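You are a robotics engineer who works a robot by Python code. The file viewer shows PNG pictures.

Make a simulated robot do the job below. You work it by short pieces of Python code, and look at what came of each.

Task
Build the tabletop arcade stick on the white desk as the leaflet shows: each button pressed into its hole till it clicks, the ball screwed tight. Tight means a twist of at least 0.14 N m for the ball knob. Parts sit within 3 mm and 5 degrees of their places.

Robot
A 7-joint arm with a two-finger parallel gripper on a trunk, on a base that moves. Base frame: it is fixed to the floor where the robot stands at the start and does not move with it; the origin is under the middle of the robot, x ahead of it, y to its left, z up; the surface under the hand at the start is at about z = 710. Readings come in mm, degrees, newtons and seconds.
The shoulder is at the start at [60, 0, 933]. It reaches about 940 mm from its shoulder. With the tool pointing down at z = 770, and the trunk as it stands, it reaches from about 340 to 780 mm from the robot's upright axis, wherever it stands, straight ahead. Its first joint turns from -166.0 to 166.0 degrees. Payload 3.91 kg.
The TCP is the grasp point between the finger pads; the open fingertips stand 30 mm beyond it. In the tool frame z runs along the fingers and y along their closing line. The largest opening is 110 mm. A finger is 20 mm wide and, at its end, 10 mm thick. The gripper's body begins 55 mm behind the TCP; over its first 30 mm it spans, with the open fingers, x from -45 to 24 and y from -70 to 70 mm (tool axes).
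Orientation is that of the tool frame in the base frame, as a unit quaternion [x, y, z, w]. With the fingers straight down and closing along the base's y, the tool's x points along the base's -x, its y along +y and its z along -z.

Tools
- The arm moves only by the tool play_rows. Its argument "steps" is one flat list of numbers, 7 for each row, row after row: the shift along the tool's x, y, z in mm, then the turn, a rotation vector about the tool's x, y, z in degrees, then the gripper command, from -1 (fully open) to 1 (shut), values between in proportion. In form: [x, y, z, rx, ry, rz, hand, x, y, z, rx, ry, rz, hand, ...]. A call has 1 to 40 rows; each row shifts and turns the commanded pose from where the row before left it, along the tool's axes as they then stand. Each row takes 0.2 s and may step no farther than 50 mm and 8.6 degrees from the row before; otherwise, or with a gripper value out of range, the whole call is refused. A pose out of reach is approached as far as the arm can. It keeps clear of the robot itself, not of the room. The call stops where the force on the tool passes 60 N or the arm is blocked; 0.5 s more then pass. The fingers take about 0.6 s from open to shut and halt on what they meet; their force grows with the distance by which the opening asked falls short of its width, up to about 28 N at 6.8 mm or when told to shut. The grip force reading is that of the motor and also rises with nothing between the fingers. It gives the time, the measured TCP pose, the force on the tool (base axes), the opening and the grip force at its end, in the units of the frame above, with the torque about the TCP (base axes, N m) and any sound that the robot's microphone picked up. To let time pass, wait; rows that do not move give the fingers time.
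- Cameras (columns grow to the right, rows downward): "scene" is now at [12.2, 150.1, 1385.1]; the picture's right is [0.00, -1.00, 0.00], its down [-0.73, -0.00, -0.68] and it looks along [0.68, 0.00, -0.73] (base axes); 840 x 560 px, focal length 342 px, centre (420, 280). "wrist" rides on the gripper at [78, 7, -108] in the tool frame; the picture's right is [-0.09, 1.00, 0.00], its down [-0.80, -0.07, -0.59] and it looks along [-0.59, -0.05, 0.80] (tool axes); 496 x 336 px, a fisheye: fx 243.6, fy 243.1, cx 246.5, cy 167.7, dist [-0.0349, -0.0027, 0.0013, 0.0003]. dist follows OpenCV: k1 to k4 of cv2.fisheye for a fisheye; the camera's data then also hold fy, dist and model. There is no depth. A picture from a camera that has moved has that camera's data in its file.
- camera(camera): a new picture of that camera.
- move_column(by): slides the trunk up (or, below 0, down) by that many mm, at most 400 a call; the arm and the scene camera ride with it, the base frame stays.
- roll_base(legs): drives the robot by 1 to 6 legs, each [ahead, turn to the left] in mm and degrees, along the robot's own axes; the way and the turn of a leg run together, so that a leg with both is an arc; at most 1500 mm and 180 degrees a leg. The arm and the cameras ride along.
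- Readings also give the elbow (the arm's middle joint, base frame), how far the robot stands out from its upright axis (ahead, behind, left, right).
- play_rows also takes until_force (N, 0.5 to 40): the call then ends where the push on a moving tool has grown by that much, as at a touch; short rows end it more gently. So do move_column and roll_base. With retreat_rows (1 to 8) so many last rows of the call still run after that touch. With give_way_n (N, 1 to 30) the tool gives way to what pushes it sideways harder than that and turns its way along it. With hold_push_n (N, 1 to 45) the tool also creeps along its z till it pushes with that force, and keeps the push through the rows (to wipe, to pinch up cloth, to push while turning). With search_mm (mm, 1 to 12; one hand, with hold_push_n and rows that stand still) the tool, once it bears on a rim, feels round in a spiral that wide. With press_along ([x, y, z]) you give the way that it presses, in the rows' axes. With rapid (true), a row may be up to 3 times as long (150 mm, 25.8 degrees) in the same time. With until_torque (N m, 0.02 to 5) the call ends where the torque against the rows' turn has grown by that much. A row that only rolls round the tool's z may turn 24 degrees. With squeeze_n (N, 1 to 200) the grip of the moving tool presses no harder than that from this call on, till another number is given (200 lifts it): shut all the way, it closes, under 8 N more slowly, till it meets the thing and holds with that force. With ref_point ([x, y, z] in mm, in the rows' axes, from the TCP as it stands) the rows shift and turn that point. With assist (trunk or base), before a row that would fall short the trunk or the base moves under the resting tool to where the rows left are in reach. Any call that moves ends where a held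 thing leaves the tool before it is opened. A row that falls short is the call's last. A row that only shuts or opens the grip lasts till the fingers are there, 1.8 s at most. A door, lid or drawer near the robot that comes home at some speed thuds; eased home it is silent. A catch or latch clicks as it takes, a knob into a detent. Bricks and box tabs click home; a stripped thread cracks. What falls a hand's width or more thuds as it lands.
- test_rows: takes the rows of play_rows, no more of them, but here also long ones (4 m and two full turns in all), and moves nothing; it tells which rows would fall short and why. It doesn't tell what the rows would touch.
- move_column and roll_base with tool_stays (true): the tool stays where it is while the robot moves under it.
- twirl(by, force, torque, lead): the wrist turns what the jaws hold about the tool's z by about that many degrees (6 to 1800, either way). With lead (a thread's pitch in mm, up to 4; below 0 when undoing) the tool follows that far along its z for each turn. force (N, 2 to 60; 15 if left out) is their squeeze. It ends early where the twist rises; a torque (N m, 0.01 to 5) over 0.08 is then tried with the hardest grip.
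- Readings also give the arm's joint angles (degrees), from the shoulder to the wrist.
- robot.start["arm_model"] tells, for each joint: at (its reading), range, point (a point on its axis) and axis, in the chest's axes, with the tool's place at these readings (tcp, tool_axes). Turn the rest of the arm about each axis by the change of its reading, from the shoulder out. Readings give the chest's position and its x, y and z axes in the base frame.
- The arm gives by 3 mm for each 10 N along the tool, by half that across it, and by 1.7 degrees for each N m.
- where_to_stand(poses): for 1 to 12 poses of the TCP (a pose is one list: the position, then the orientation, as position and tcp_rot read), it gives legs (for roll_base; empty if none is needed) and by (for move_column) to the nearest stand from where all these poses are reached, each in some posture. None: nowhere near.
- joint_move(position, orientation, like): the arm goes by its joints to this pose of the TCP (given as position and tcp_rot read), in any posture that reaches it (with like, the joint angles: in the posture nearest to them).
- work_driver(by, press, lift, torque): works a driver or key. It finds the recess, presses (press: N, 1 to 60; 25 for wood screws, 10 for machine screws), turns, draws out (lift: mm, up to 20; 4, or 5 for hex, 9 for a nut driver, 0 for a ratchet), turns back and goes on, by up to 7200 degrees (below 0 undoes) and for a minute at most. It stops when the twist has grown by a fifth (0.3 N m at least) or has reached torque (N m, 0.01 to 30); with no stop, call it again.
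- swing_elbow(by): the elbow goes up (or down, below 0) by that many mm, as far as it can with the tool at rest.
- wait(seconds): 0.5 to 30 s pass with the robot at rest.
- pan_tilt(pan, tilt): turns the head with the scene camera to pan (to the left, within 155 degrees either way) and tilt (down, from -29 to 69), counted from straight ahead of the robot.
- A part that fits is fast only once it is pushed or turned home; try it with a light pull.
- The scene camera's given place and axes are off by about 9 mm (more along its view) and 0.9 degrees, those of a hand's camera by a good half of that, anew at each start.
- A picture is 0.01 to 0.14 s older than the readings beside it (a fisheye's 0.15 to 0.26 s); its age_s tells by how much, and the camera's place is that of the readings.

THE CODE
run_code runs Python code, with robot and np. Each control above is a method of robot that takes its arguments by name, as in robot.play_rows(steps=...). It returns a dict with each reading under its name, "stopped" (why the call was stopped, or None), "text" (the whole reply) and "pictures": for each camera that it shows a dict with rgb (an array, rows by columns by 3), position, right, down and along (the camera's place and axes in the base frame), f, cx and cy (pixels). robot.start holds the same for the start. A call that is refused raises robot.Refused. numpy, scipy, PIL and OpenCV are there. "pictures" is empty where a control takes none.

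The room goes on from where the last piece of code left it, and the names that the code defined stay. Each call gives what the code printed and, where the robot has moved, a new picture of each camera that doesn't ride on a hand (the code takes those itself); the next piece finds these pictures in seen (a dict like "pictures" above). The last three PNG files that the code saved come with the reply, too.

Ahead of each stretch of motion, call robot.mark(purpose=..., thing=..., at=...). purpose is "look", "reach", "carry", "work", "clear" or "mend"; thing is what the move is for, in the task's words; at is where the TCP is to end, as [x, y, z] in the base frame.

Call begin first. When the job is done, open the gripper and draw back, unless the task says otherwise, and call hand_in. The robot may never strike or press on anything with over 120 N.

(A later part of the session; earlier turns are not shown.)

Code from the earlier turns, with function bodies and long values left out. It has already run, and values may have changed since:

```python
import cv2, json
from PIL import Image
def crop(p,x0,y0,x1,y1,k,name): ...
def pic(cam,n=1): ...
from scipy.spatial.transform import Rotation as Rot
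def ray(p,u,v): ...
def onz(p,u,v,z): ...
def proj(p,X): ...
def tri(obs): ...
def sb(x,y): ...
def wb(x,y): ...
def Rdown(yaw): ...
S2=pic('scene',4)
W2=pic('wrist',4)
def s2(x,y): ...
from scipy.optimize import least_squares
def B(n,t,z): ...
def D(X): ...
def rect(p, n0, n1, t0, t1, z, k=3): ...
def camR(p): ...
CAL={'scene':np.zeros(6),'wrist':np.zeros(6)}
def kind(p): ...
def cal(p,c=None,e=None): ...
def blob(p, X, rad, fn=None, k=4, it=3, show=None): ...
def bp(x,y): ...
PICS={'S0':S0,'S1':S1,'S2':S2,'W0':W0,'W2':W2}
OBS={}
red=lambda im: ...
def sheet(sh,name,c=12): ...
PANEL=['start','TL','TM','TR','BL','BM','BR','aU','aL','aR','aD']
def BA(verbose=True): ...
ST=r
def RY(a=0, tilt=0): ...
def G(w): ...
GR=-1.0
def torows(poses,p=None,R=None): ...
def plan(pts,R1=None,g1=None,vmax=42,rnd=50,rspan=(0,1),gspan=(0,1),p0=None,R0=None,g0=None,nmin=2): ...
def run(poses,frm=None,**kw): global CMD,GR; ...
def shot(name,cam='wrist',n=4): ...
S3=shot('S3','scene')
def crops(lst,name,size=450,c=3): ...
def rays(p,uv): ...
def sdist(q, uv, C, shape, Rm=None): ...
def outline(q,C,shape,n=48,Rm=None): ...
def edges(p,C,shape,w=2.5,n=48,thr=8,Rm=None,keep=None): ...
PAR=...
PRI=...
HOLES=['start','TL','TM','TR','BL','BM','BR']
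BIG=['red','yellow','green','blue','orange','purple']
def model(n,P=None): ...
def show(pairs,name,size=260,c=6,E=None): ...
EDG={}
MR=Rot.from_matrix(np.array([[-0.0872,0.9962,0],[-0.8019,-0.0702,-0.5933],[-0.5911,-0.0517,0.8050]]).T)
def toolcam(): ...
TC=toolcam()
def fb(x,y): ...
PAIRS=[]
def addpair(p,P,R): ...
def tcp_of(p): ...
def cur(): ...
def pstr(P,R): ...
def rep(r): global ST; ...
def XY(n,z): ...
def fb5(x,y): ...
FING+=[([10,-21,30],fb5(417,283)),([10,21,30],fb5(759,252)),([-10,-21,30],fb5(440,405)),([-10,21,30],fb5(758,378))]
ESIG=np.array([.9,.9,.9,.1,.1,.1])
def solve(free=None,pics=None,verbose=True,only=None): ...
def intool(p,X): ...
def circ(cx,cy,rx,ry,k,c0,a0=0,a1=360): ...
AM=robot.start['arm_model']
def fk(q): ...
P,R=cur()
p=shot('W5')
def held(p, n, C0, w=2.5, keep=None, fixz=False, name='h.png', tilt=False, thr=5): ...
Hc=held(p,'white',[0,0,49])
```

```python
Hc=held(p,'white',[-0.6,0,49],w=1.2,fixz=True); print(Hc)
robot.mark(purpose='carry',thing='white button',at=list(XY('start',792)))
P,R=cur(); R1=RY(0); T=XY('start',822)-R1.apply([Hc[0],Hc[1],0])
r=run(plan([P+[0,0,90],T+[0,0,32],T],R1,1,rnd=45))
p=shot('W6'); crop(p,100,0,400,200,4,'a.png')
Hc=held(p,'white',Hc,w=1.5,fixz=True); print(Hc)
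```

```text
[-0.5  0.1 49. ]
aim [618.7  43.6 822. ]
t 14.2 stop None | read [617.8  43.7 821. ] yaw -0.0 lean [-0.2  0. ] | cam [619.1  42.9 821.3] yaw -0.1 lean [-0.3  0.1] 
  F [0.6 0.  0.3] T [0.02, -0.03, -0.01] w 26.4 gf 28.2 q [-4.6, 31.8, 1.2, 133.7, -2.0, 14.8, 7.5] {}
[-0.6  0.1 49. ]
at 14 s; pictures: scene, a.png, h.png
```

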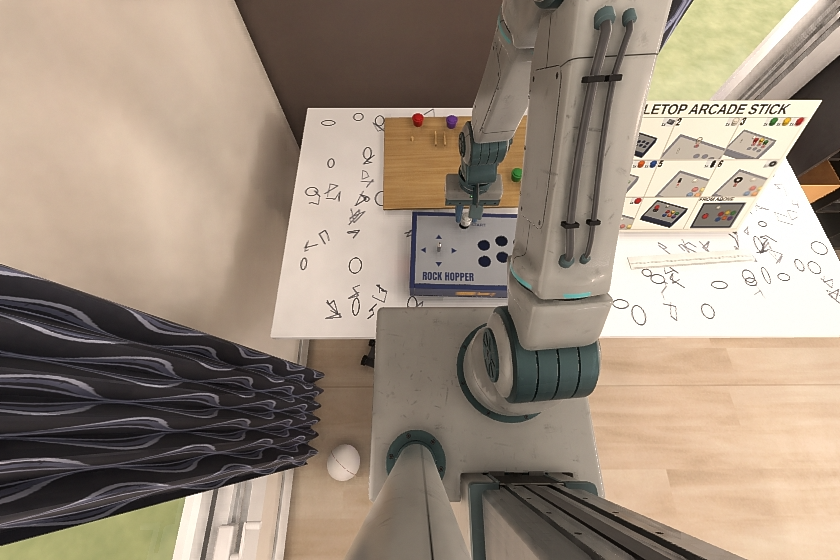

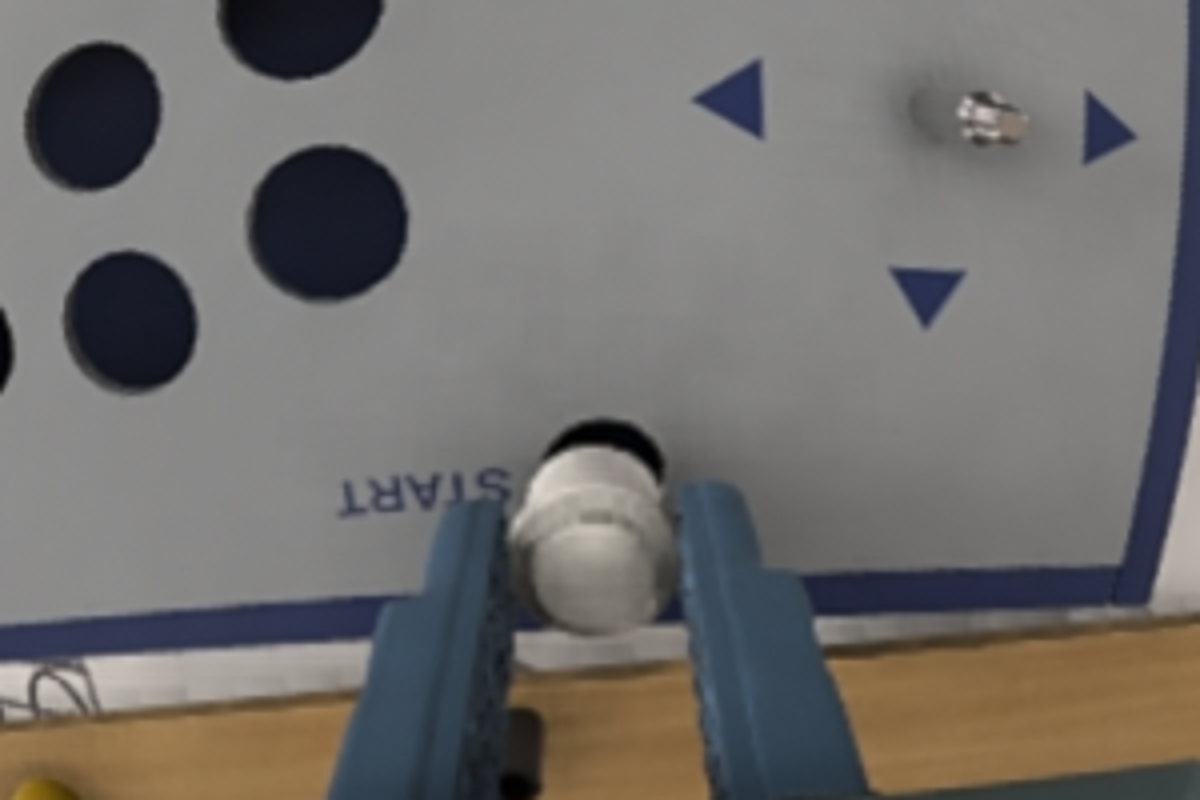

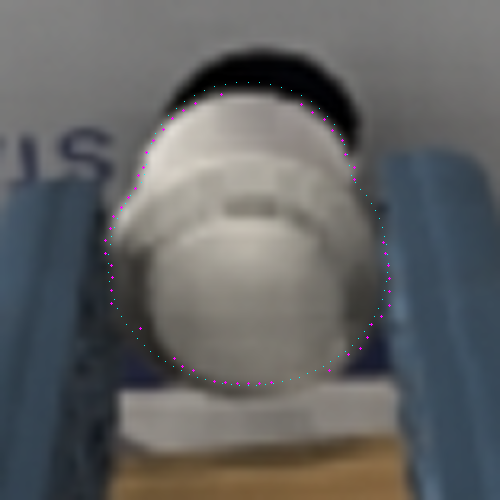

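```python
_sd0=sdist
def sdist(q,uv,C,shape,Rm=None):
    if len(shape[0])==3 and shape[0][2]<shape[0][1]:   # a hole: what is seen through both rims
        r_,z0,z1=shape[0]
        return np.maximum(_sd0(q,uv,C,[(r_,z0,z0+.001)],Rm),_sd0(q,uv,C,[(r_,z1,z1+.001)],Rm))
    return _sd0(q,uv,C,shape,Rm)
_m0=model
PAR['hr']=np.array([12.,15,2.5]); PRI['hr']=(PAR['hr'].copy(),np.array([1,1,1.]))
def model(n,P=None):
    P=PAR if P is None else P
    if n in HOLES: return np.r_[P[n],P['zpan']],[(P['hr'][0 if n=='start' else 1],0,-abs(P['hr'][2]))]
    if n=='washer.in': return _m0(n,P)[0],[(P['wa'][1],P['wa'][2],0)]
    return _m0(n,P)
def occ(C,n):  # keep the edge points that the held part and the fingers do not hide
    q=cal(TC); sh=model(n)[1]
    return lambda E: sdist(q,E,np.array(C,float),sh,np.diag([1.,-1,-1]))>2.0
for n in('aU','aL','aR'): OBS['W6',n]=(blob(p,XY(n,PAR['zpan'][0]),9)[0],0.4)
for it in range(3):
    for n in('TL','TM','BM','BL','start'): EDG['W6',n]=edges(p,*model(n),w=3 if it==0 else 1.5,keep=occ(Hc,'white'))
    solve(verbose=it==2,only=HOLES+['hr','zpan','zmat','wrist','eW6','eW4','eW3','aU','aL','aR','aD','wa'])
show([('W6',n) for n in('TL','TM','BM','BL','start')],'b.png',300)
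print(intool(p,model('start')[0]),intool(PICS['W4'],model('white')[0]))
Hc=held(p,'white',Hc,w=1.5,fixz=True); print(Hc)
```

```text
BL [523.1    1.87] [0.93 0.64]
BM [533.68 -40.64] [0.96 0.64]
BR [528.34 -82.68] [1.03 0.68]
TL [564.9    0.57] [0.94 0.61]
TM [575.69 -41.99] [0.97 0.62]
TR [570.33 -83.83] [1.03 0.64]
aD [517.4  107.59] [0.93 0.76]
aL [552.25 140.79] [0.92 0.76]
aR [550.2   72.47] [0.91 0.67]
aU [585.39 105.47] [0.93 0.71]
eW3 [ 0.43 -0.62  1.7   0.07  0.04 -0.  ] [0.59 0.6  0.6  0.08 0.08 0.07]
eW4 [ 0.    0.72 -1.6  -0.02  0.05 -0.03] [0.59 0.56 0.62 0.09 0.09 0.07]
eW6 [-0.58 -0.65 -0.02  0.01 -0.03 -0.04] [0.55 0.53 0.57 0.09 0.09 0.08]
hr [11.4  14.53  0.93] [0.23 0.08 0.4 ]
start [619.34  44.  ] [0.98 0.64]
wa [21.73  7.79  2.3 ] [0.11 0.1  0.28]
wrist [-0.19  1.89  1.92  0.13 -0.29 -0.  ] [0.4  0.49 1.56 0.11 0.09 0.11]
zmat [715.09] [1.68]
zpan [761.35] [1.6]
[-1.2  1.6 59.5] [-0.5 -0.2 53.8]
[-1.9 -0.3 49. ]
at 14 s; pictures: b.png, h.png
```

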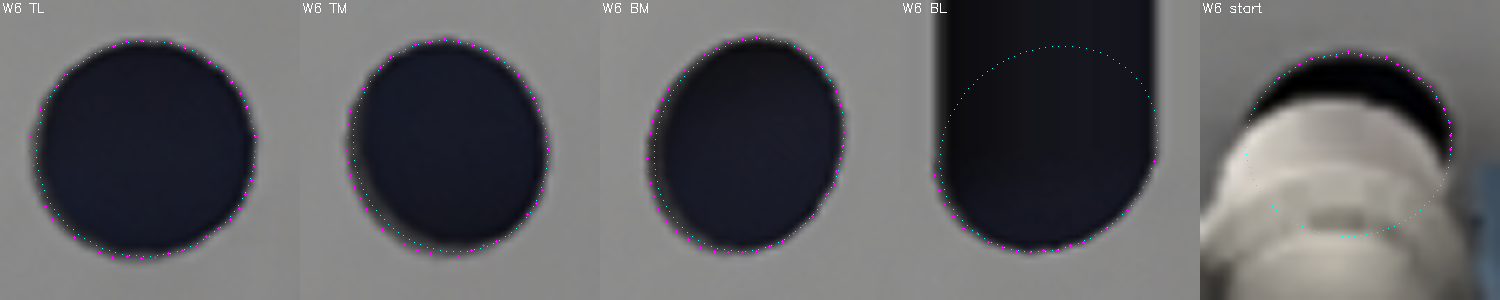

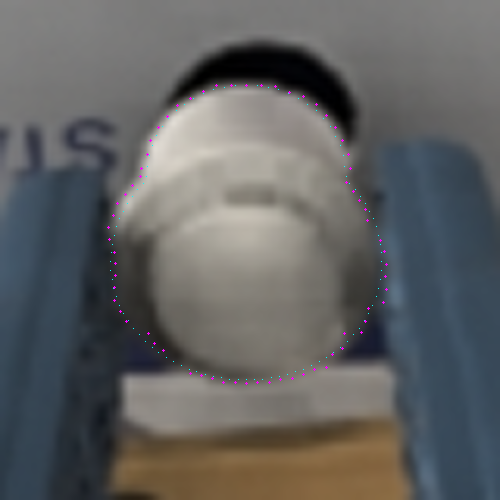

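```python
def rows(steps,**kw):
    global GR
    r=robot.play_rows(steps=[float(x) for s in steps for x in s],**kw); GR=steps[-1][6]; rep(r); return r
r=rows([[0.3,1.8,5,0,0,0,1]]+[[0,0,4.5,0,0,0,1]]*6,until_force=6)
p=shot('W7'); crop(p,170,80,330,180,7,'a.png')
```

```text
t 16.3 stop stopped in row 7: the force on the tool changed by as much as was asked; the commanded pose now lies on the row's line, as far along as the tool got | read [619.4  45.2 796.1] yaw -0.0 lean [-0.2 -0.1] | cam [620.4  44.9 795.2] yaw -0.0 lean [-0.1 -0. ] 
  F [ 1.  -0.3  0.4] T [-0.01, -0.05, 0.0] w 26.4 gf 27.6 q [-5.2, 36.2, 0.8, 133.0, -2.1, 11.1, 7.8] {'stopped in row 7': "the force on the tool changed by as much as was asked; the commanded pose now lies on the row's line, as far along as the tool got"}
at 16 s; pictures: scene, a.png
```

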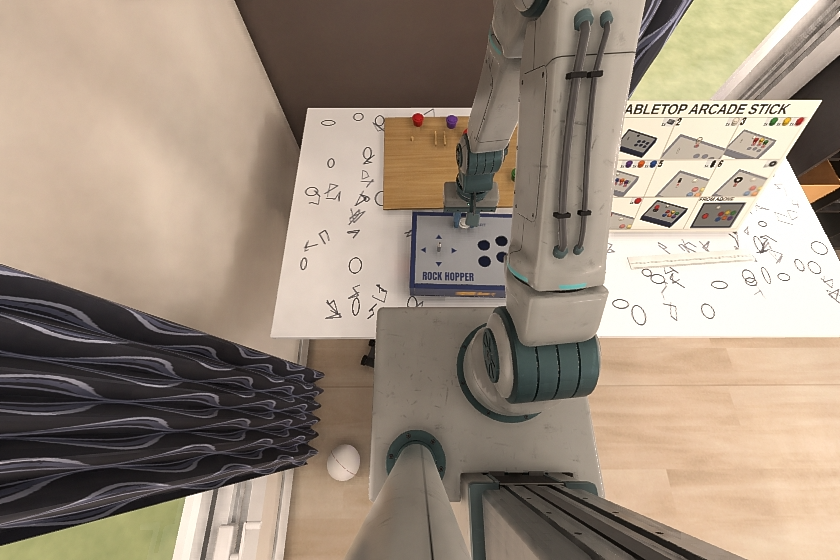

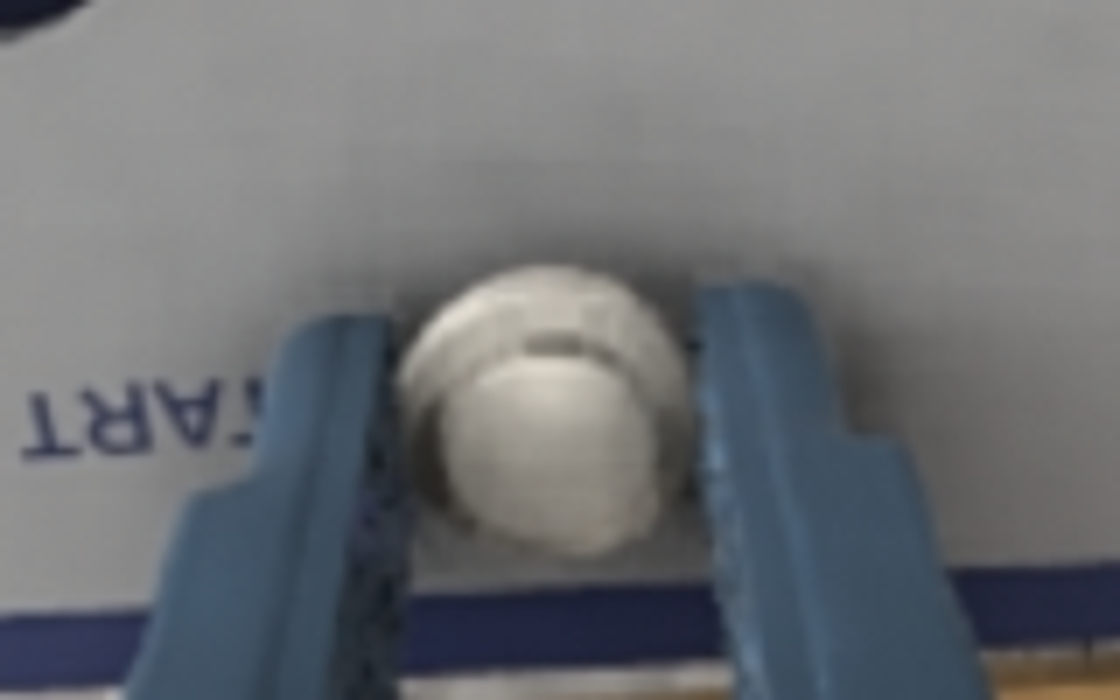

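```python
robot.mark(purpose='work',thing='white button',at=list(XY('start',791)))
r=rows([[0,0,2,0,0,0,1]]*8,until_force=28)
print(r['text'][-300:])
p=shot('W8'); crop(p,170,80,330,180,7,'a.png')
```

```text
t 18.1 stop stopped in row 6: the force on the tool changed by as much as was asked; the commanded pose now lies on the row's line, as far along as the tool got | read [619.4  45.1 796.1] yaw -0.0 lean [-0.2 -0.1] | cam [620.3  44.9 795.2] yaw -0.0 lean [-0.1 -0. ] 
  F [-0.3 -0.7  0.8] T [0.0, -0.02, -0.02] w 26.4 gf 27.8 q [-5.3, 36.2, 0.7, 133.0, -2.0, 11.1, 7.8] {'stopped in row 6': "the force on the tool changed by as much as was asked; the commanded pose now lies on the row's line, as far along as the tool got"}
st position: [192.0, 71.1, 1053.6]
chest axes: [[0.951, 0.3093, -0.0001], [-0.3093, 0.951, -0.0001], [0.0001, 0.0001, 1.0]]
head pan, tilt: [0.0, 68.8]
stopped in row 6: the force on the tool changed by as much as was asked; the commanded pose now lies on the row's line, as far along as the tool got
at 18 s; pictures: scene, a.png
```

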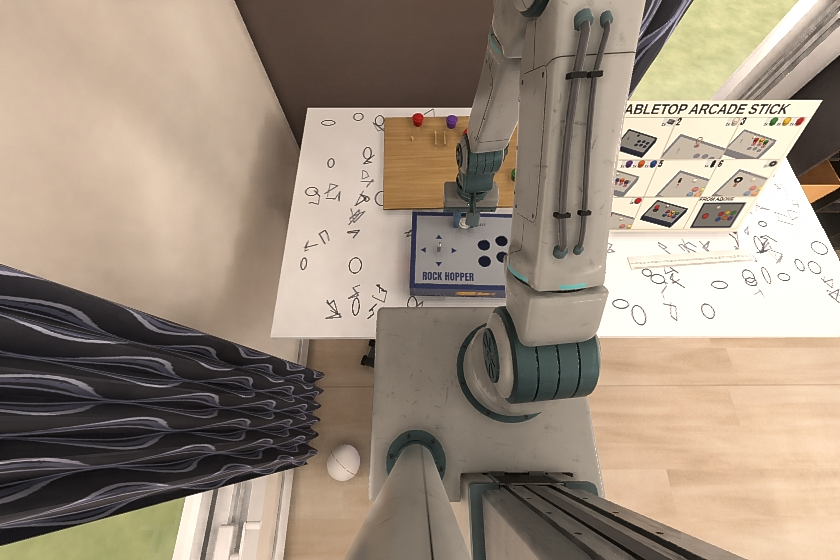

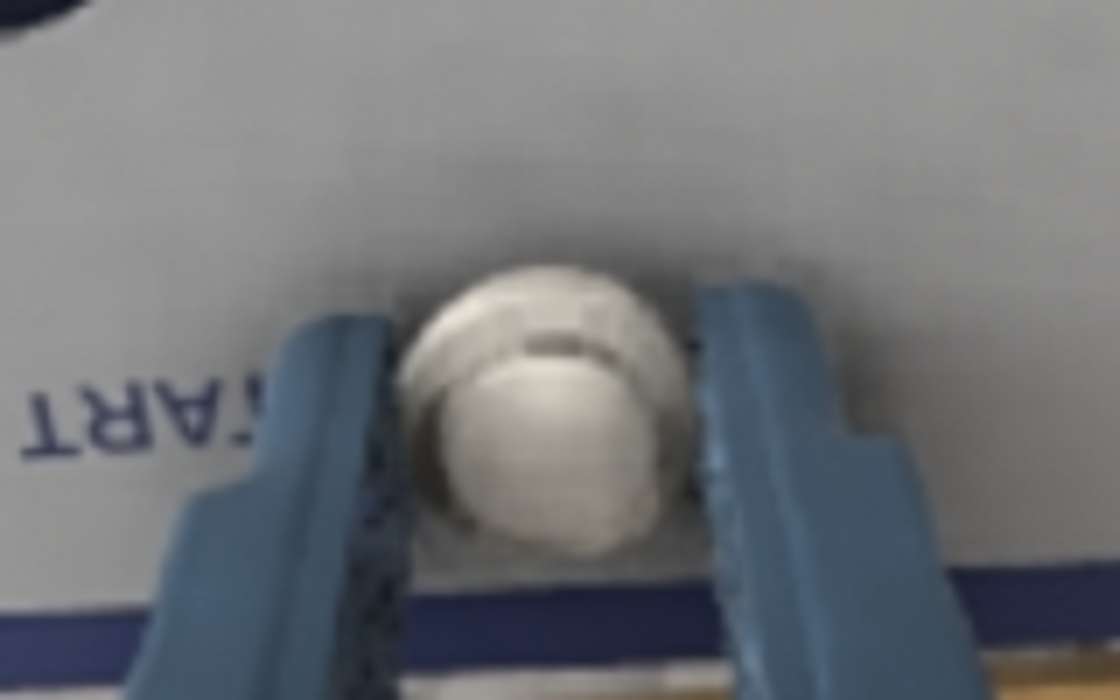

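```python
p=PICS['W8']
for n in('aU','aL','aR'): OBS['W8',n]=(blob(p,XY(n,PAR['zpan'][0]),9)[0],0.4)
OBS.pop(('W8','aL'))
for it in range(2):
    for n in('TL','TM','BM','BL'): EDG['W8',n]=edges(p,*model(n),w=3 if it==0 else 1.5)
    solve(verbose=it==1,only=['hr','zpan','zmat','wrist','eW6','eW8'])
print(intool(p,model('start')[0]))
sh=[]
for a,w_ in(('W2',110),('W3',56),('W4',41.9),('W5',26.4)):
    t=dict(TC); t['rgb']=PICS[a]['rgb']; q=cal(t)
    for sg in(-1,1):
        k=14; ys=sg*w_/2+sg*5+(np.arange(24*k)+.5)/k-12; zs=40-(np.arange(24*k)+.5)/k
        X=np.stack([np.full((len(zs),len(ys)),10.),np.broadcast_to(ys,(len(zs),len(ys))),np.broadcast_to(zs[:,None],(len(zs),len(ys)))],-1)
        uv=proj(q,X).astype(np.float32); im=cv2.remap(t['rgb'],uv[...,0],uv[...,1],cv2.INTER_CUBIC)
        im[10*k,::3]=[255,0,0]; im[::3,7*k]=[255,0,0]; im[::3,17*k]=[255,0,0]; sh.append(im)
sheet(sh[0::2]+sh[1::2],'a.png',4); crop(p,0,0,496,200,3,'b.png')
```

```text
eW6 [-0.47 -0.39  0.08 -0.    0.   -0.03] [0.5  0.48 0.49 0.09 0.08 0.07]
eW8 [-0.42 -0.94 -0.13  0.01 -0.01  0.03] [0.49 0.48 0.5  0.09 0.08 0.07]
hr [11.41 14.6  -0.24] [0.22 0.07 0.34]
wrist [-0.25  1.83  1.76  0.1  -0.27  0.03] [0.4  0.48 1.57 0.11 0.09 0.11]
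zmat [715.45] [1.67]
zpan [761.62] [1.59]
[-0.2 -0.3 33.1]
at 18 s; pictures: a.png, b.png
```

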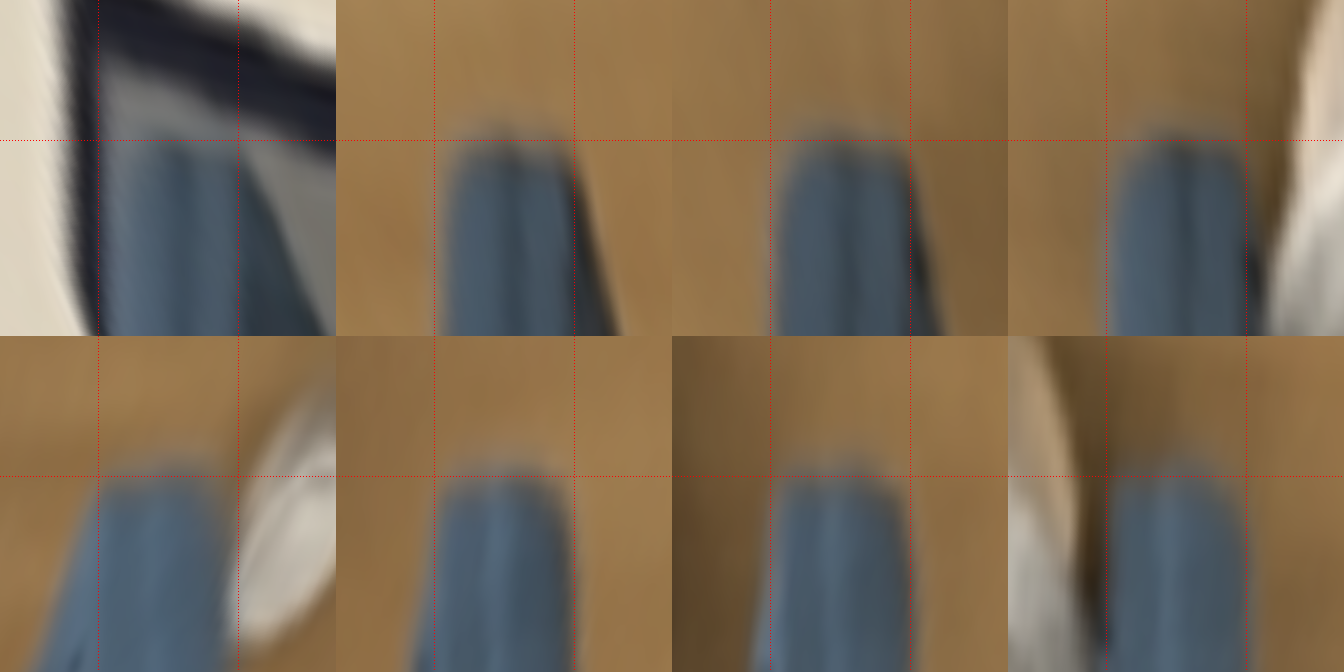

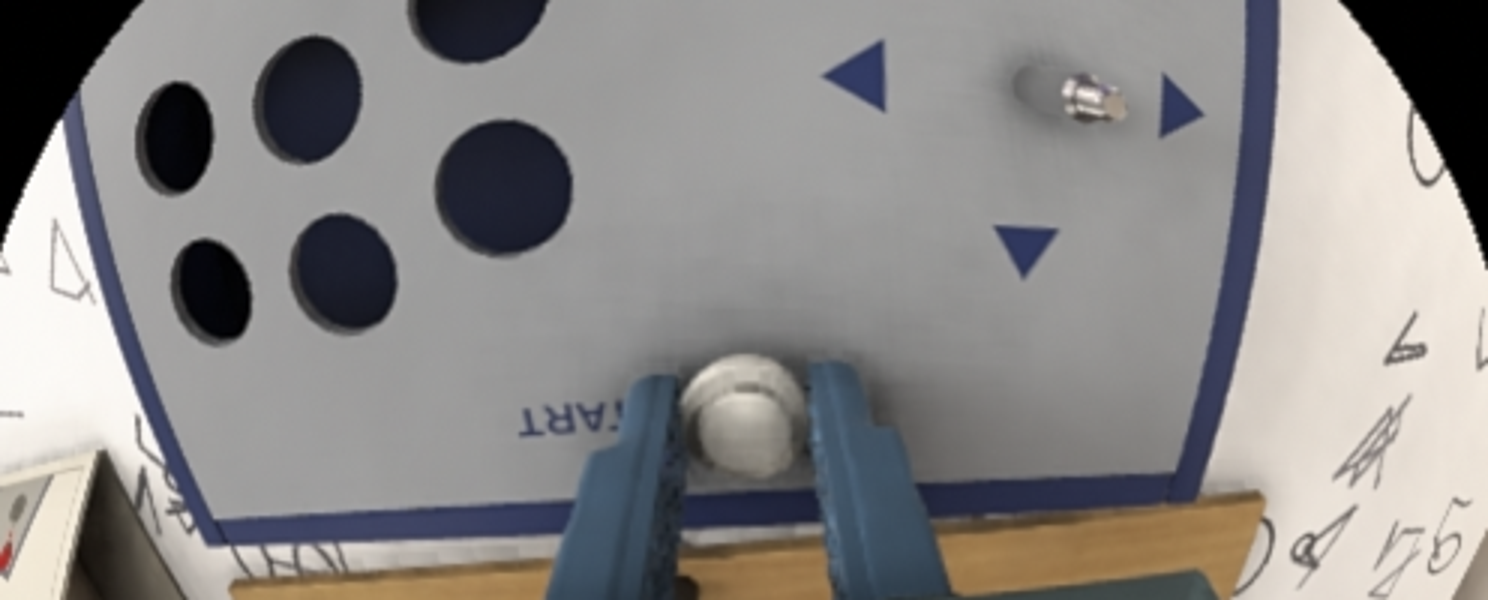

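```python
r=rows([[0,0,0,0,0,0,G(35)],[0,0,-8,0,0,0,G(35)],[0,0,-7,0,0,0,G(33)],[0,0,-1,0,0,0,G(6)]])
p=shot('W9'); crop(p,170,70,330,170,7,'a.png')
for n in('aU','aR'): OBS['W9',n]=(blob(p,XY(n,PAR['zpan'][0]),9)[0],0.4)
for it in range(2):
    for n in('TL','TM','BM'): EDG['W9',n]=edges(p,*model(n),w=3 if it==0 else 1.5)
    solve(free=['eW9'],pics=['W9'])
C=intool(p,model('start')[0]); print(C)
print(held(p,'white.cap',C+[0,0,17],w=2,fixz=True,thr=3))
```

```text
t 19.5 stop None | read [618.   44.4 810.7] yaw -0.0 lean [-0.1  0.1] | cam [617.9  45.7 811.4] yaw 0.0 lean [-0.1  0.1] 
  F [ 0.5  0.8 -0.8] T [-0.01, -0.02, 0.01] w 6.4 gf 0.1 q [-4.8, 33.6, 1.2, 133.6, -1.9, 13.1, 7.6] {}
eW9 [-1.16 -0.77  1.69 -0.    0.05  0.12] [0.25 0.24 0.18 0.09 0.07 0.05]
eW9 [-1.17 -0.78  1.71 -0.    0.05  0.13] [0.25 0.24 0.18 0.09 0.07 0.05]
[-1.5 -0.7 47.9]
[-1.4 -1.6 64.9]
at 20 s; pictures: scene, a.png, h.png
```

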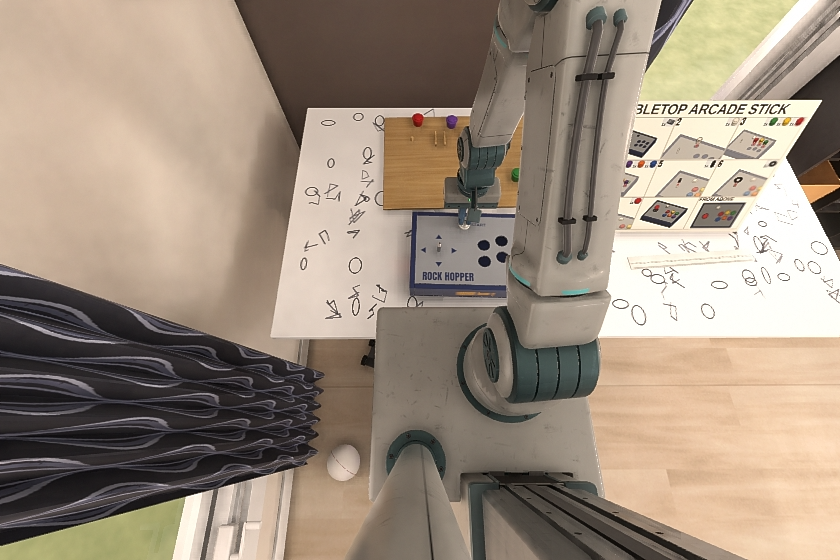

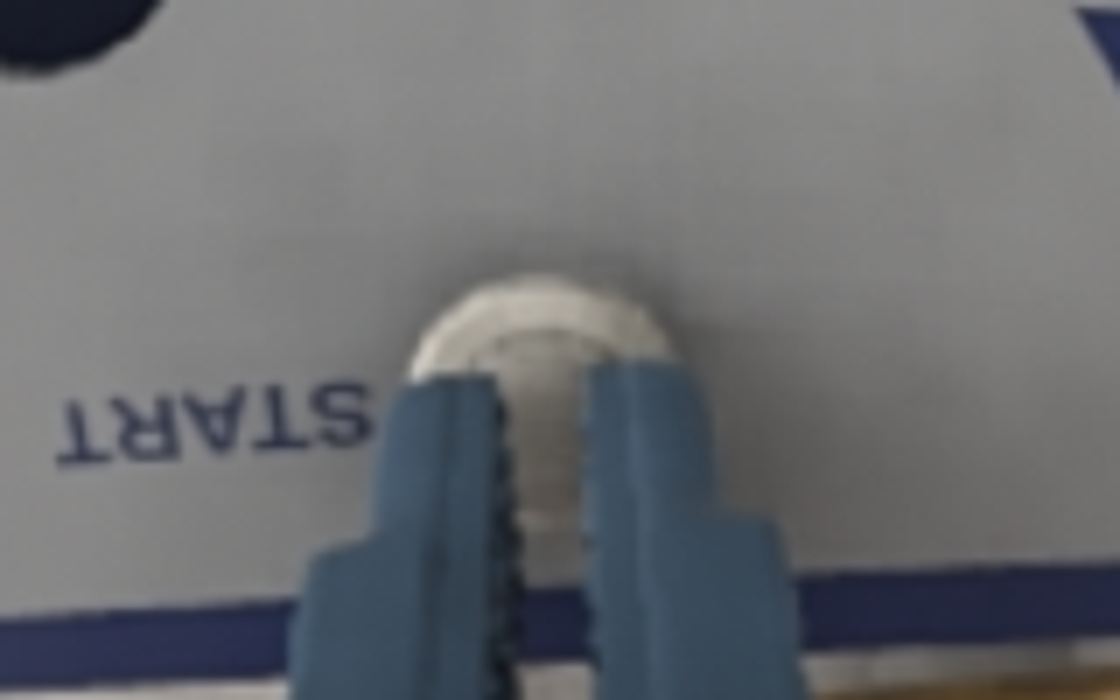

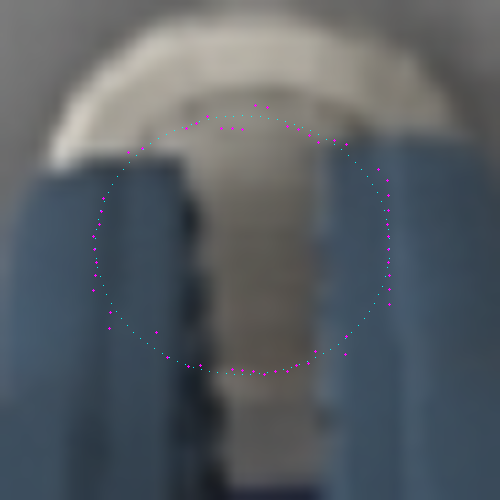

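```python
r=rows([[-1,-0.7,4,0,0,0,GR]]+[[0,0,3.5,0,0,0,GR]]*8,until_force=35)
p=shot('W10'); crop(p,170,70,330,170,7,'a.png')
def locate(name,arrows=(),holes=(),keep=None,w=3):
    p=PICS[name]
    for it in range(3):
        for n in arrows: OBS[name,n]=(blob(p,XY(n,PAR['zpan'][0]),9)[0],0.4)
        for n in holes: EDG[name,n]=edges(p,*model(n),w=w if it==0 else 1.5,keep=keep)
        solve(free=['e'+name],pics=[name],verbose=it==2)
locate('W10',('aU','aR'),('TL','TM','BM')); print(intool(p,model('start')[0]))
```

```text
t 21.4 stop stopped in row 7: the force on the tool changed by as much as was asked; the commanded pose now lies on the row's line, as far along as the tool got | read [619.9  43.9 802.1] yaw 0.1 lean [-0.1  0.1] | cam [621.6  43.9 803.3] yaw -0.0 lean [-0.   0.2] 
  F [1.6 0.  3.1] T [0.02, -0.04, 0.02] w 6.4 gf 0.1 q [-4.8, 34.9, 1.1, 133.0, -2.0, 12.2, 7.4] {'heard': 'snap', 'stopped in row 7': "the force on the tool changed by as much as was asked; the commanded pose now lies on the row's line, as far along as the tool got"}
eW10 [-0.4  -0.53  0.79  0.02  0.07  0.1 ] [0.23 0.22 0.17 0.09 0.07 0.05]
[ 2.   0.3 40.7]
at 21 s; pictures: scene, a.png
```

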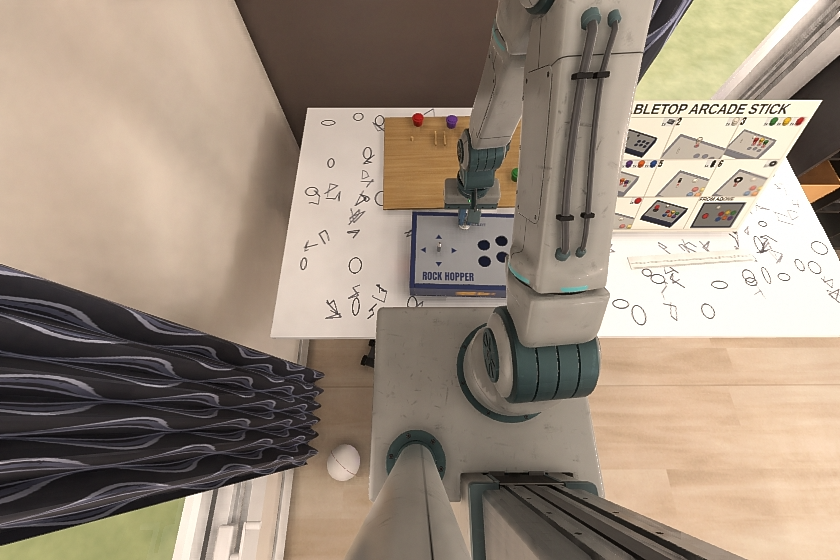

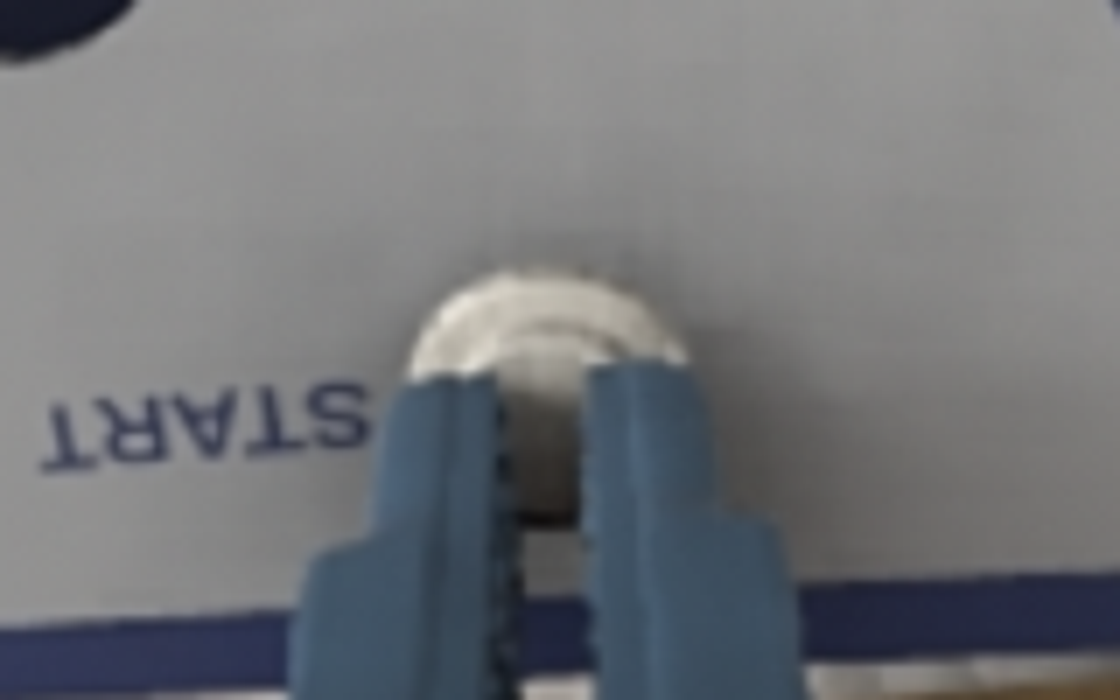

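```python
def test(poses,label=''):
    t=robot.test_rows(steps=torows([(np.array(P,float),Q,0) for P,Q in poses])); print(label,'->',t['text'][:420])
up=(cur()[0]+[0,0,40],RY(0))
for tl in(0,3,5,8): test([up,(XY('red',830),RY(10,tl)),(XY('red',768),RY(10,tl))],'red tilt %d'%tl)
for tl in(0,3): test([up,(XY('purple',830),RY(4,tl)),(XY('purple',768),RY(4,tl))],'purple %d'%tl)
for h in('TL','TM','BR','BM','BL'): test([up,(XY(h,850),RY(0)),(XY(h,825),RY(0)),(XY(h,795),RY(0))],h)
print(np.mean([x[0] for x in PAIRS],0),np.std([x[0] for x in PAIRS],0),np.mean([(x[1]*MR.inv()).as_rotvec(degrees=True) for x in PAIRS],0)*100)
```

```text
red tilt 0 -> would fall short: row 2, 3 (row 2: the arm is stretched; short by 5.0 mm and 0.0 degrees; no clear posture reaches the last pose from here; it does with the base 100.0 mm ahead and 0.0 to the left; it does with the tool turned by [29.0, -9.0, 0.0] degrees about the base axes; with assist the robot looks for a place from which the rows are in reach)
red tilt 3 -> every row is in reach
red tilt 5 -> every row is in reach
red tilt 8 -> every row is in reach
purple 0 -> every row is in reach
purple 3 -> every row is in reach
TL -> every row is in reach
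TM -> every row is in reach
BR -> would fall short: row 2, 3 (row 2: joint 4 at its end (1 is at the shoulder); short by 11.0 mm and 0.0 degrees; another posture of the arm reaches the last pose; with assist the robot looks for a place from which the rows are in reach)
BM -> would fall short: row 2, 3, 4 (row 2: joint 4 at its end (1 is at the shoulder); short by 16.0 mm and 0.0 degrees; the last pose is in reach with the trunk moved by 50.0 mm; with assist the robot looks for a place from which the rows are in reach)
BL -> would fall short: row 2, 3, 4 (row 2: joint 4 at its end (1 is at the shoulder); short by 28.0 mm and 0.0 degrees; the last pose is in reach with the trunk moved by 100.0 mm; with assist the robot looks for a place from which the rows are in reach)
[  77.2    6.8 -108.1] [0.7 0.7 0.7] [-1.1 -3.2  1.4]
at 21 s; pictures: scene
```

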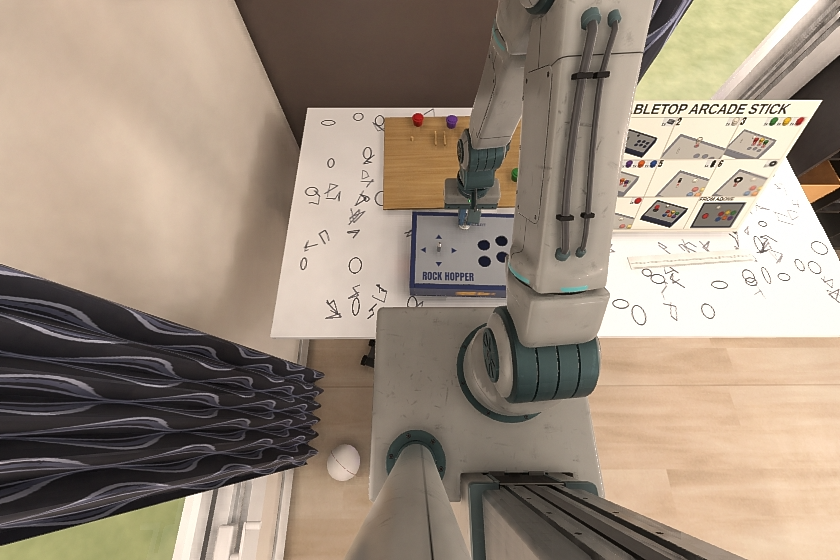

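```python
for n,a,b in [('leafTL',(1157,282),(513,445)),('leafBL',(1046,648),(528,130)),('foot',(1010,482),(556,314))]:
    X,e=tri([(cal(S2),*s2(*a)),(cal(W2),*wb(*b))]); print(n,D(X),e)
X,e=tri([(cal(S3),540+1129/4-.5,60+160/4-.5),(cal(W2),*wb(92,474))]); print('leafTR',D(X),e)
X,e=tri([(cal(S2),*s2(1158,287)),(cal(W2),*wb(436,508)),(cal(PICS['W3']),115/2.8-.5,669/2.8-.5)]); print('blue',D(X),e); Xb=X
for uv in [(301,303),(900,302),(1140,301)]: print('far edge',D(onz(cal(S2),*s2(*uv),711)))
def vtcp(p):
    q=cal(p); t=cal(TC); M=np.array([q['right'],q['down'],q['along']]); Mt=np.array([t['right'],t['down'],t['along']])
    R=M.T@Mt; return q['position']-R@t['position'],Rot.from_matrix(R)
rd={'W3':([809.4,93.4,829.7],[-8.2,47.1,1.2,94.2,-2.1,38.7,10.6]),'W4':([814.4,90.2,767.4],[-7.6,54.6,1.4,91.6,-1.9,34.1,9.9]),'W6':([617.8,43.7,821.],[-4.6,31.8,1.2,133.7,-2.0,14.8,7.5]),'W8':([619.4,45.1,796.1],[-5.3,36.2,0.7,133.0,-2.0,11.1,7.8]),'W9':([618.,44.4,810.7],[-4.8,33.6,1.2,133.6,-1.9,13.1,7.6]),'W10':([619.9,43.9,802.1],[-4.8,34.9,1.1,133.0,-2.0,12.2,7.4])}
for a,(x,qq) in rd.items():
    v=D(vtcp(PICS[a])[0]); print(a,v,'read',x-v,'cam',D(tcp_of(PICS[a])[0])-v,'fk',fk(qq)[0]+D([192.1,71.1,1053.9])-v)
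```

```text
leafTL [ 778.9 -238.9  971.7] [0.2794098810841836, 0.27940988108433407]
leafBL [ 631.  -242.4  710.3] [0.739160834035808, 0.739160834035682]
foot [ 822.2 -242.6  705.6] [0.19572417149490037, 0.19572417149507035]
leafTR [ 786.9 -671.6  966.6] [0.282321393847918, 0.2823213938477133]
blue [1067.2 -436.5  720.8] [1.1874982543109165, 0.4563995912176605, 1.3686913647220036]
far edge [1057.2  485.2  711. ]
far edge [1058.3 -159.7  711. ]
far edge [1059.6 -420.   711. ]
W3 [810.3  92.8 828.7] read [-0.9  0.6  1. ] cam [-0.6 -0.5  1.6] fk [0.2 0.4 1.8]
W4 [815.   91.4 769.2] read [-0.6 -1.2 -1.8] cam [ 0.1 -0.2 -2. ] fk [ 0.1 -0.2 -0.6]
W6 [618.8  42.5 821. ] read [-1.   1.2  0. ] cam [0.3 0.4 0.3] fk [-0.3  1.   1.7]
W8 [619.4  44.5 794.8] read [-0.   0.6  1.3] cam [0.9 0.4 0.5] fk [-0.   0.3  1.8]
W9 [618.2  44.7 809.6] read [-0.2 -0.3  1.1] cam [-0.3  1.1  1.8] fk [-0.3  0.4  2.1]
W10 [621.5  43.7 802.3] read [-1.6  0.2 -0.2] cam [0.  0.2 1. ] fk [-0.3  1.   2.4]
at 21 s; pictures: none, as the robot has not moved
```

```python
PICS['W4']['position']=PICS['W4']['position']+[0,0,2.5]; PICS['W4']['e']=np.zeros(6)
PAR['hr'][2]=0.3; PRI['hr']=(np.array([12,15,.3]),np.array([1,1,.05]))
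for it in range(3):
    for n in('washer','washer.in','green'): EDG['W5',n]=edges(PICS['W5'],*model(n),w=2.5 if it==0 else 1.5,thr=5)
    for a in('W8','W10'):
        for n in('TR','BR'): EDG[a,n]=edges(PICS[a],*model(n),w=1.5)
    for a in('W3','W5'): EDG[a,'green.cap']=edges(PICS[a],*model('green.cap'),w=1,thr=5)
    solve(verbose=it==2,only=HOLES+BIG+['big','small','zpan','zmat','wrist','eW3','eW4','eW5','eW6','eW8','eW9','eW10','wa','sl'])
print(intool(PICS['W5'],model('white')[0]),intool(PICS['W8'],model('start')[0]),intool(PICS['W10'],model('start')[0]))
show([('W5','green'),('W5','green.fl'),('W5','green.cap'),('W3','green.cap'),('W8','TR'),('W8','BR'),('W8','TM'),('W8','TL')],'a.png',360,4)
```

```text
BL [523.15   2.46] [0.87 0.52]
BM [533.85 -39.99] [0.89 0.52]
BR [528.55 -81.94] [0.93 0.55]
TL [565.12   1.11] [0.88 0.5 ]
TM [575.88 -41.32] [0.91 0.5 ]
TR [570.56 -83.24] [0.94 0.53]
big [13.03 16.34 11.93 18.83  3.35  3.69] [0.11 0.11 0.09 0.39 0.45 0.2 ]
eW10 [ 0.25  0.01 -0.04  0.02 -0.02  0.02] [0.4  0.4  0.4  0.09 0.07 0.06]
eW3 [ 0.68  0.19  0.51  0.06 -0.01 -0.03] [0.49 0.51 0.51 0.08 0.08 0.06]
eW4 [ 0.26  0.19 -1.09 -0.01  0.05 -0.05] [0.48 0.46 0.52 0.09 0.08 0.06]
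eW5 [-0.41 -0.26  0.67  0.01  0.02 -0.01] [0.5  0.5  0.59 0.09 0.09 0.08]
eW6 [-0.19 -0.06 -0.43  0.    0.01 -0.04] [0.42 0.4  0.4  0.09 0.08 0.06]
eW8 [-0.17 -0.59 -0.64  0.04  0.02  0.05] [0.39 0.39 0.4  0.09 0.07 0.06]
eW9 [-0.65 -0.29  0.87 -0.01  0.    0.06] [0.42 0.4  0.4  0.09 0.08 0.07]
green [ 792.56 -110.98] [1.04 0.64]
orange [909.3  -60.44] [1.17 0.72]
purple [982.81  56.93] [1.29 0.95]
red [989.9 154. ] [1.57 1.1 ]
sl [ 6.78 26.03] [0.09 0.63]
small [11.13 13.86  9.19 21.07  0.77  4.14] [0.22 0.1  0.08 0.69 0.5  0.28]
start [619.45  44.55] [0.91 0.52]
wa [21.71  7.72  2.25] [0.1  0.08 0.22]
wrist [-0.56  1.92  1.82  0.16 -0.17  0.13] [0.39 0.47 1.57 0.09 0.08 0.1 ]
yellow [ 737.72 -153.75] [1.06 0.66]
zmat [716.74] [1.61]
zpan [762.59] [1.55]
[ 0.1 -0.3 45.8] [-0.2 -0.3 32.8] [ 2.   0.3 40.7]
at 21 s; pictures: a.png
```

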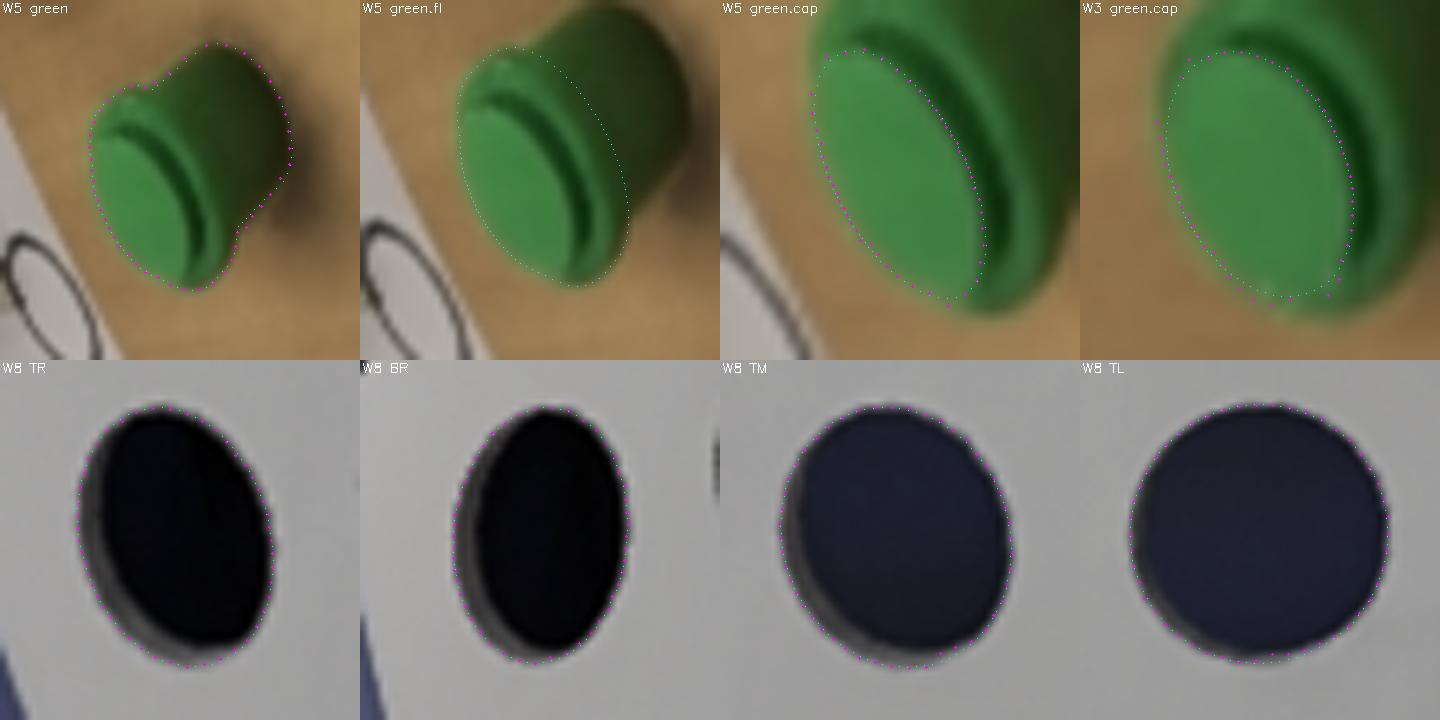

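```python
def fkpose(r):
    P,R=fk(r['joint angles']); Rc=Rot.from_matrix(np.array(r['chest axes']).T)
    return np.array(r['chest position'])+Rc.apply(P),Rc*R
FKB=B(0,0.2,1.4)
def cur():
    Pc,Rc=tcp_of(robot.camera(camera='wrist')['pictures']['wrist']); Pf,Rf=fkpose(ST)
    return (Pc+np.array(ST['position'])+Pf-FKB)/3,Rot.concatenate([Rc,Rot.from_quat(ST['tcp_rot'])]).mean()
def go(pts,R1=None,g1=None,still=1,kw={},**k):
    ps=plan(pts,R1,g1,**k); r=run(ps+[ps[-1]]*still,**kw); print('  fk',D(fkpose(r)[0]-FKB),'est',D(cur()[0])); return r
def see(name,n,subs=('',),w=3,others=(),fing=True):
    # place of a part on the mat, in the tool frame, from a new wrist picture
    p=shot(name)
    for it in range(3):
        for m in [n+s for s in subs]+list(others): EDG[name,m]=edges(p,*model(m),w=w if it==0 else 1.3,thr=5,keep=free_of_hand(p['w']))
        solve(free=['e'+name,n],verbose=it==2)
    show([(name,m) for m in [n+s for s in subs]+list(others)],'b.png',300)
    C=intool(p,model(n)[0]); print('in tool',C,'vision tcp',D(vtcp(p)[0])); return C
def free_of_hand(w,heldC=None,heldn=None):
    q=cal(TC); M=np.zeros((336,496),np.uint8)
    for sg in(-1,1):
        for (z0,z1,th) in((33,-5,10),(2,-55,17)):
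            X=np.array([[x,sg*(w/2+y),z] for x in(-10,10) for y in(0,th) for z in(z0,z1)],float)
            cv2.fillConvexPoly(M,cv2.convexHull(np.round(proj(q,X)).astype(np.int32)),1)
    cv2.fillConvexPoly(M,np.array([[99,208],[400,188],[460,335],[55,335]],np.int32),1)
    M=cv2.dilate(M,np.ones((5,5),np.uint8))
    def k(E):
        ok=M[np.clip(E[:,1].round().astype(int),0,335),np.clip(E[:,0].round().astype(int),0,495)]==0
        return ok&occ(heldC,heldn)(E) if heldC is not None else ok
    return k
robot.mark(purpose='reach',thing='green button',at=list(XY('green',768.7)))
P,R=cur()
r=go([P+[0,0,35],XY('green',830),XY('green',784)],RY(-45),G(50),rnd=35,gspan=(.15,.8))
C=see('W11','green',('','.cap'),others=('washer','yellow')); crop(PICS['W11'],0,0,496,240,2.6,'a.png')
```

```text
aim [ 792.6 -111.   784. ]
t 23.8 stop None | read [ 792.2 -112.6  782.1] yaw -45.1 lean [-0.3  0.3] | cam [ 792.2 -113.4  782.5] yaw -45.1 lean [-0.2  0.1] 
  F [ 0.6 -0.7  0.1] T [0.01, -0.02, -0.02] w 49.6 gf 0.0 q [7.2, 51.6, -7.8, 95.8, 11.5, 33.7, 23.3] {}
  fk [ 792.  -112.3  782.3] est [ 792.1 -112.8  782.3]
eW11 [ 0.48 -0.79 -1.61  0.1   0.08 -0.05] [0.28 0.28 0.17 0.09 0.08 0.05]
green [ 792.58 -110.9 ] [0.06 0.07]
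in tool [-0.6  1.3 66.4] vision tcp [ 791.6 -111.7  783.2]
at 24 s; pictures: scene, b.png, a.png
```

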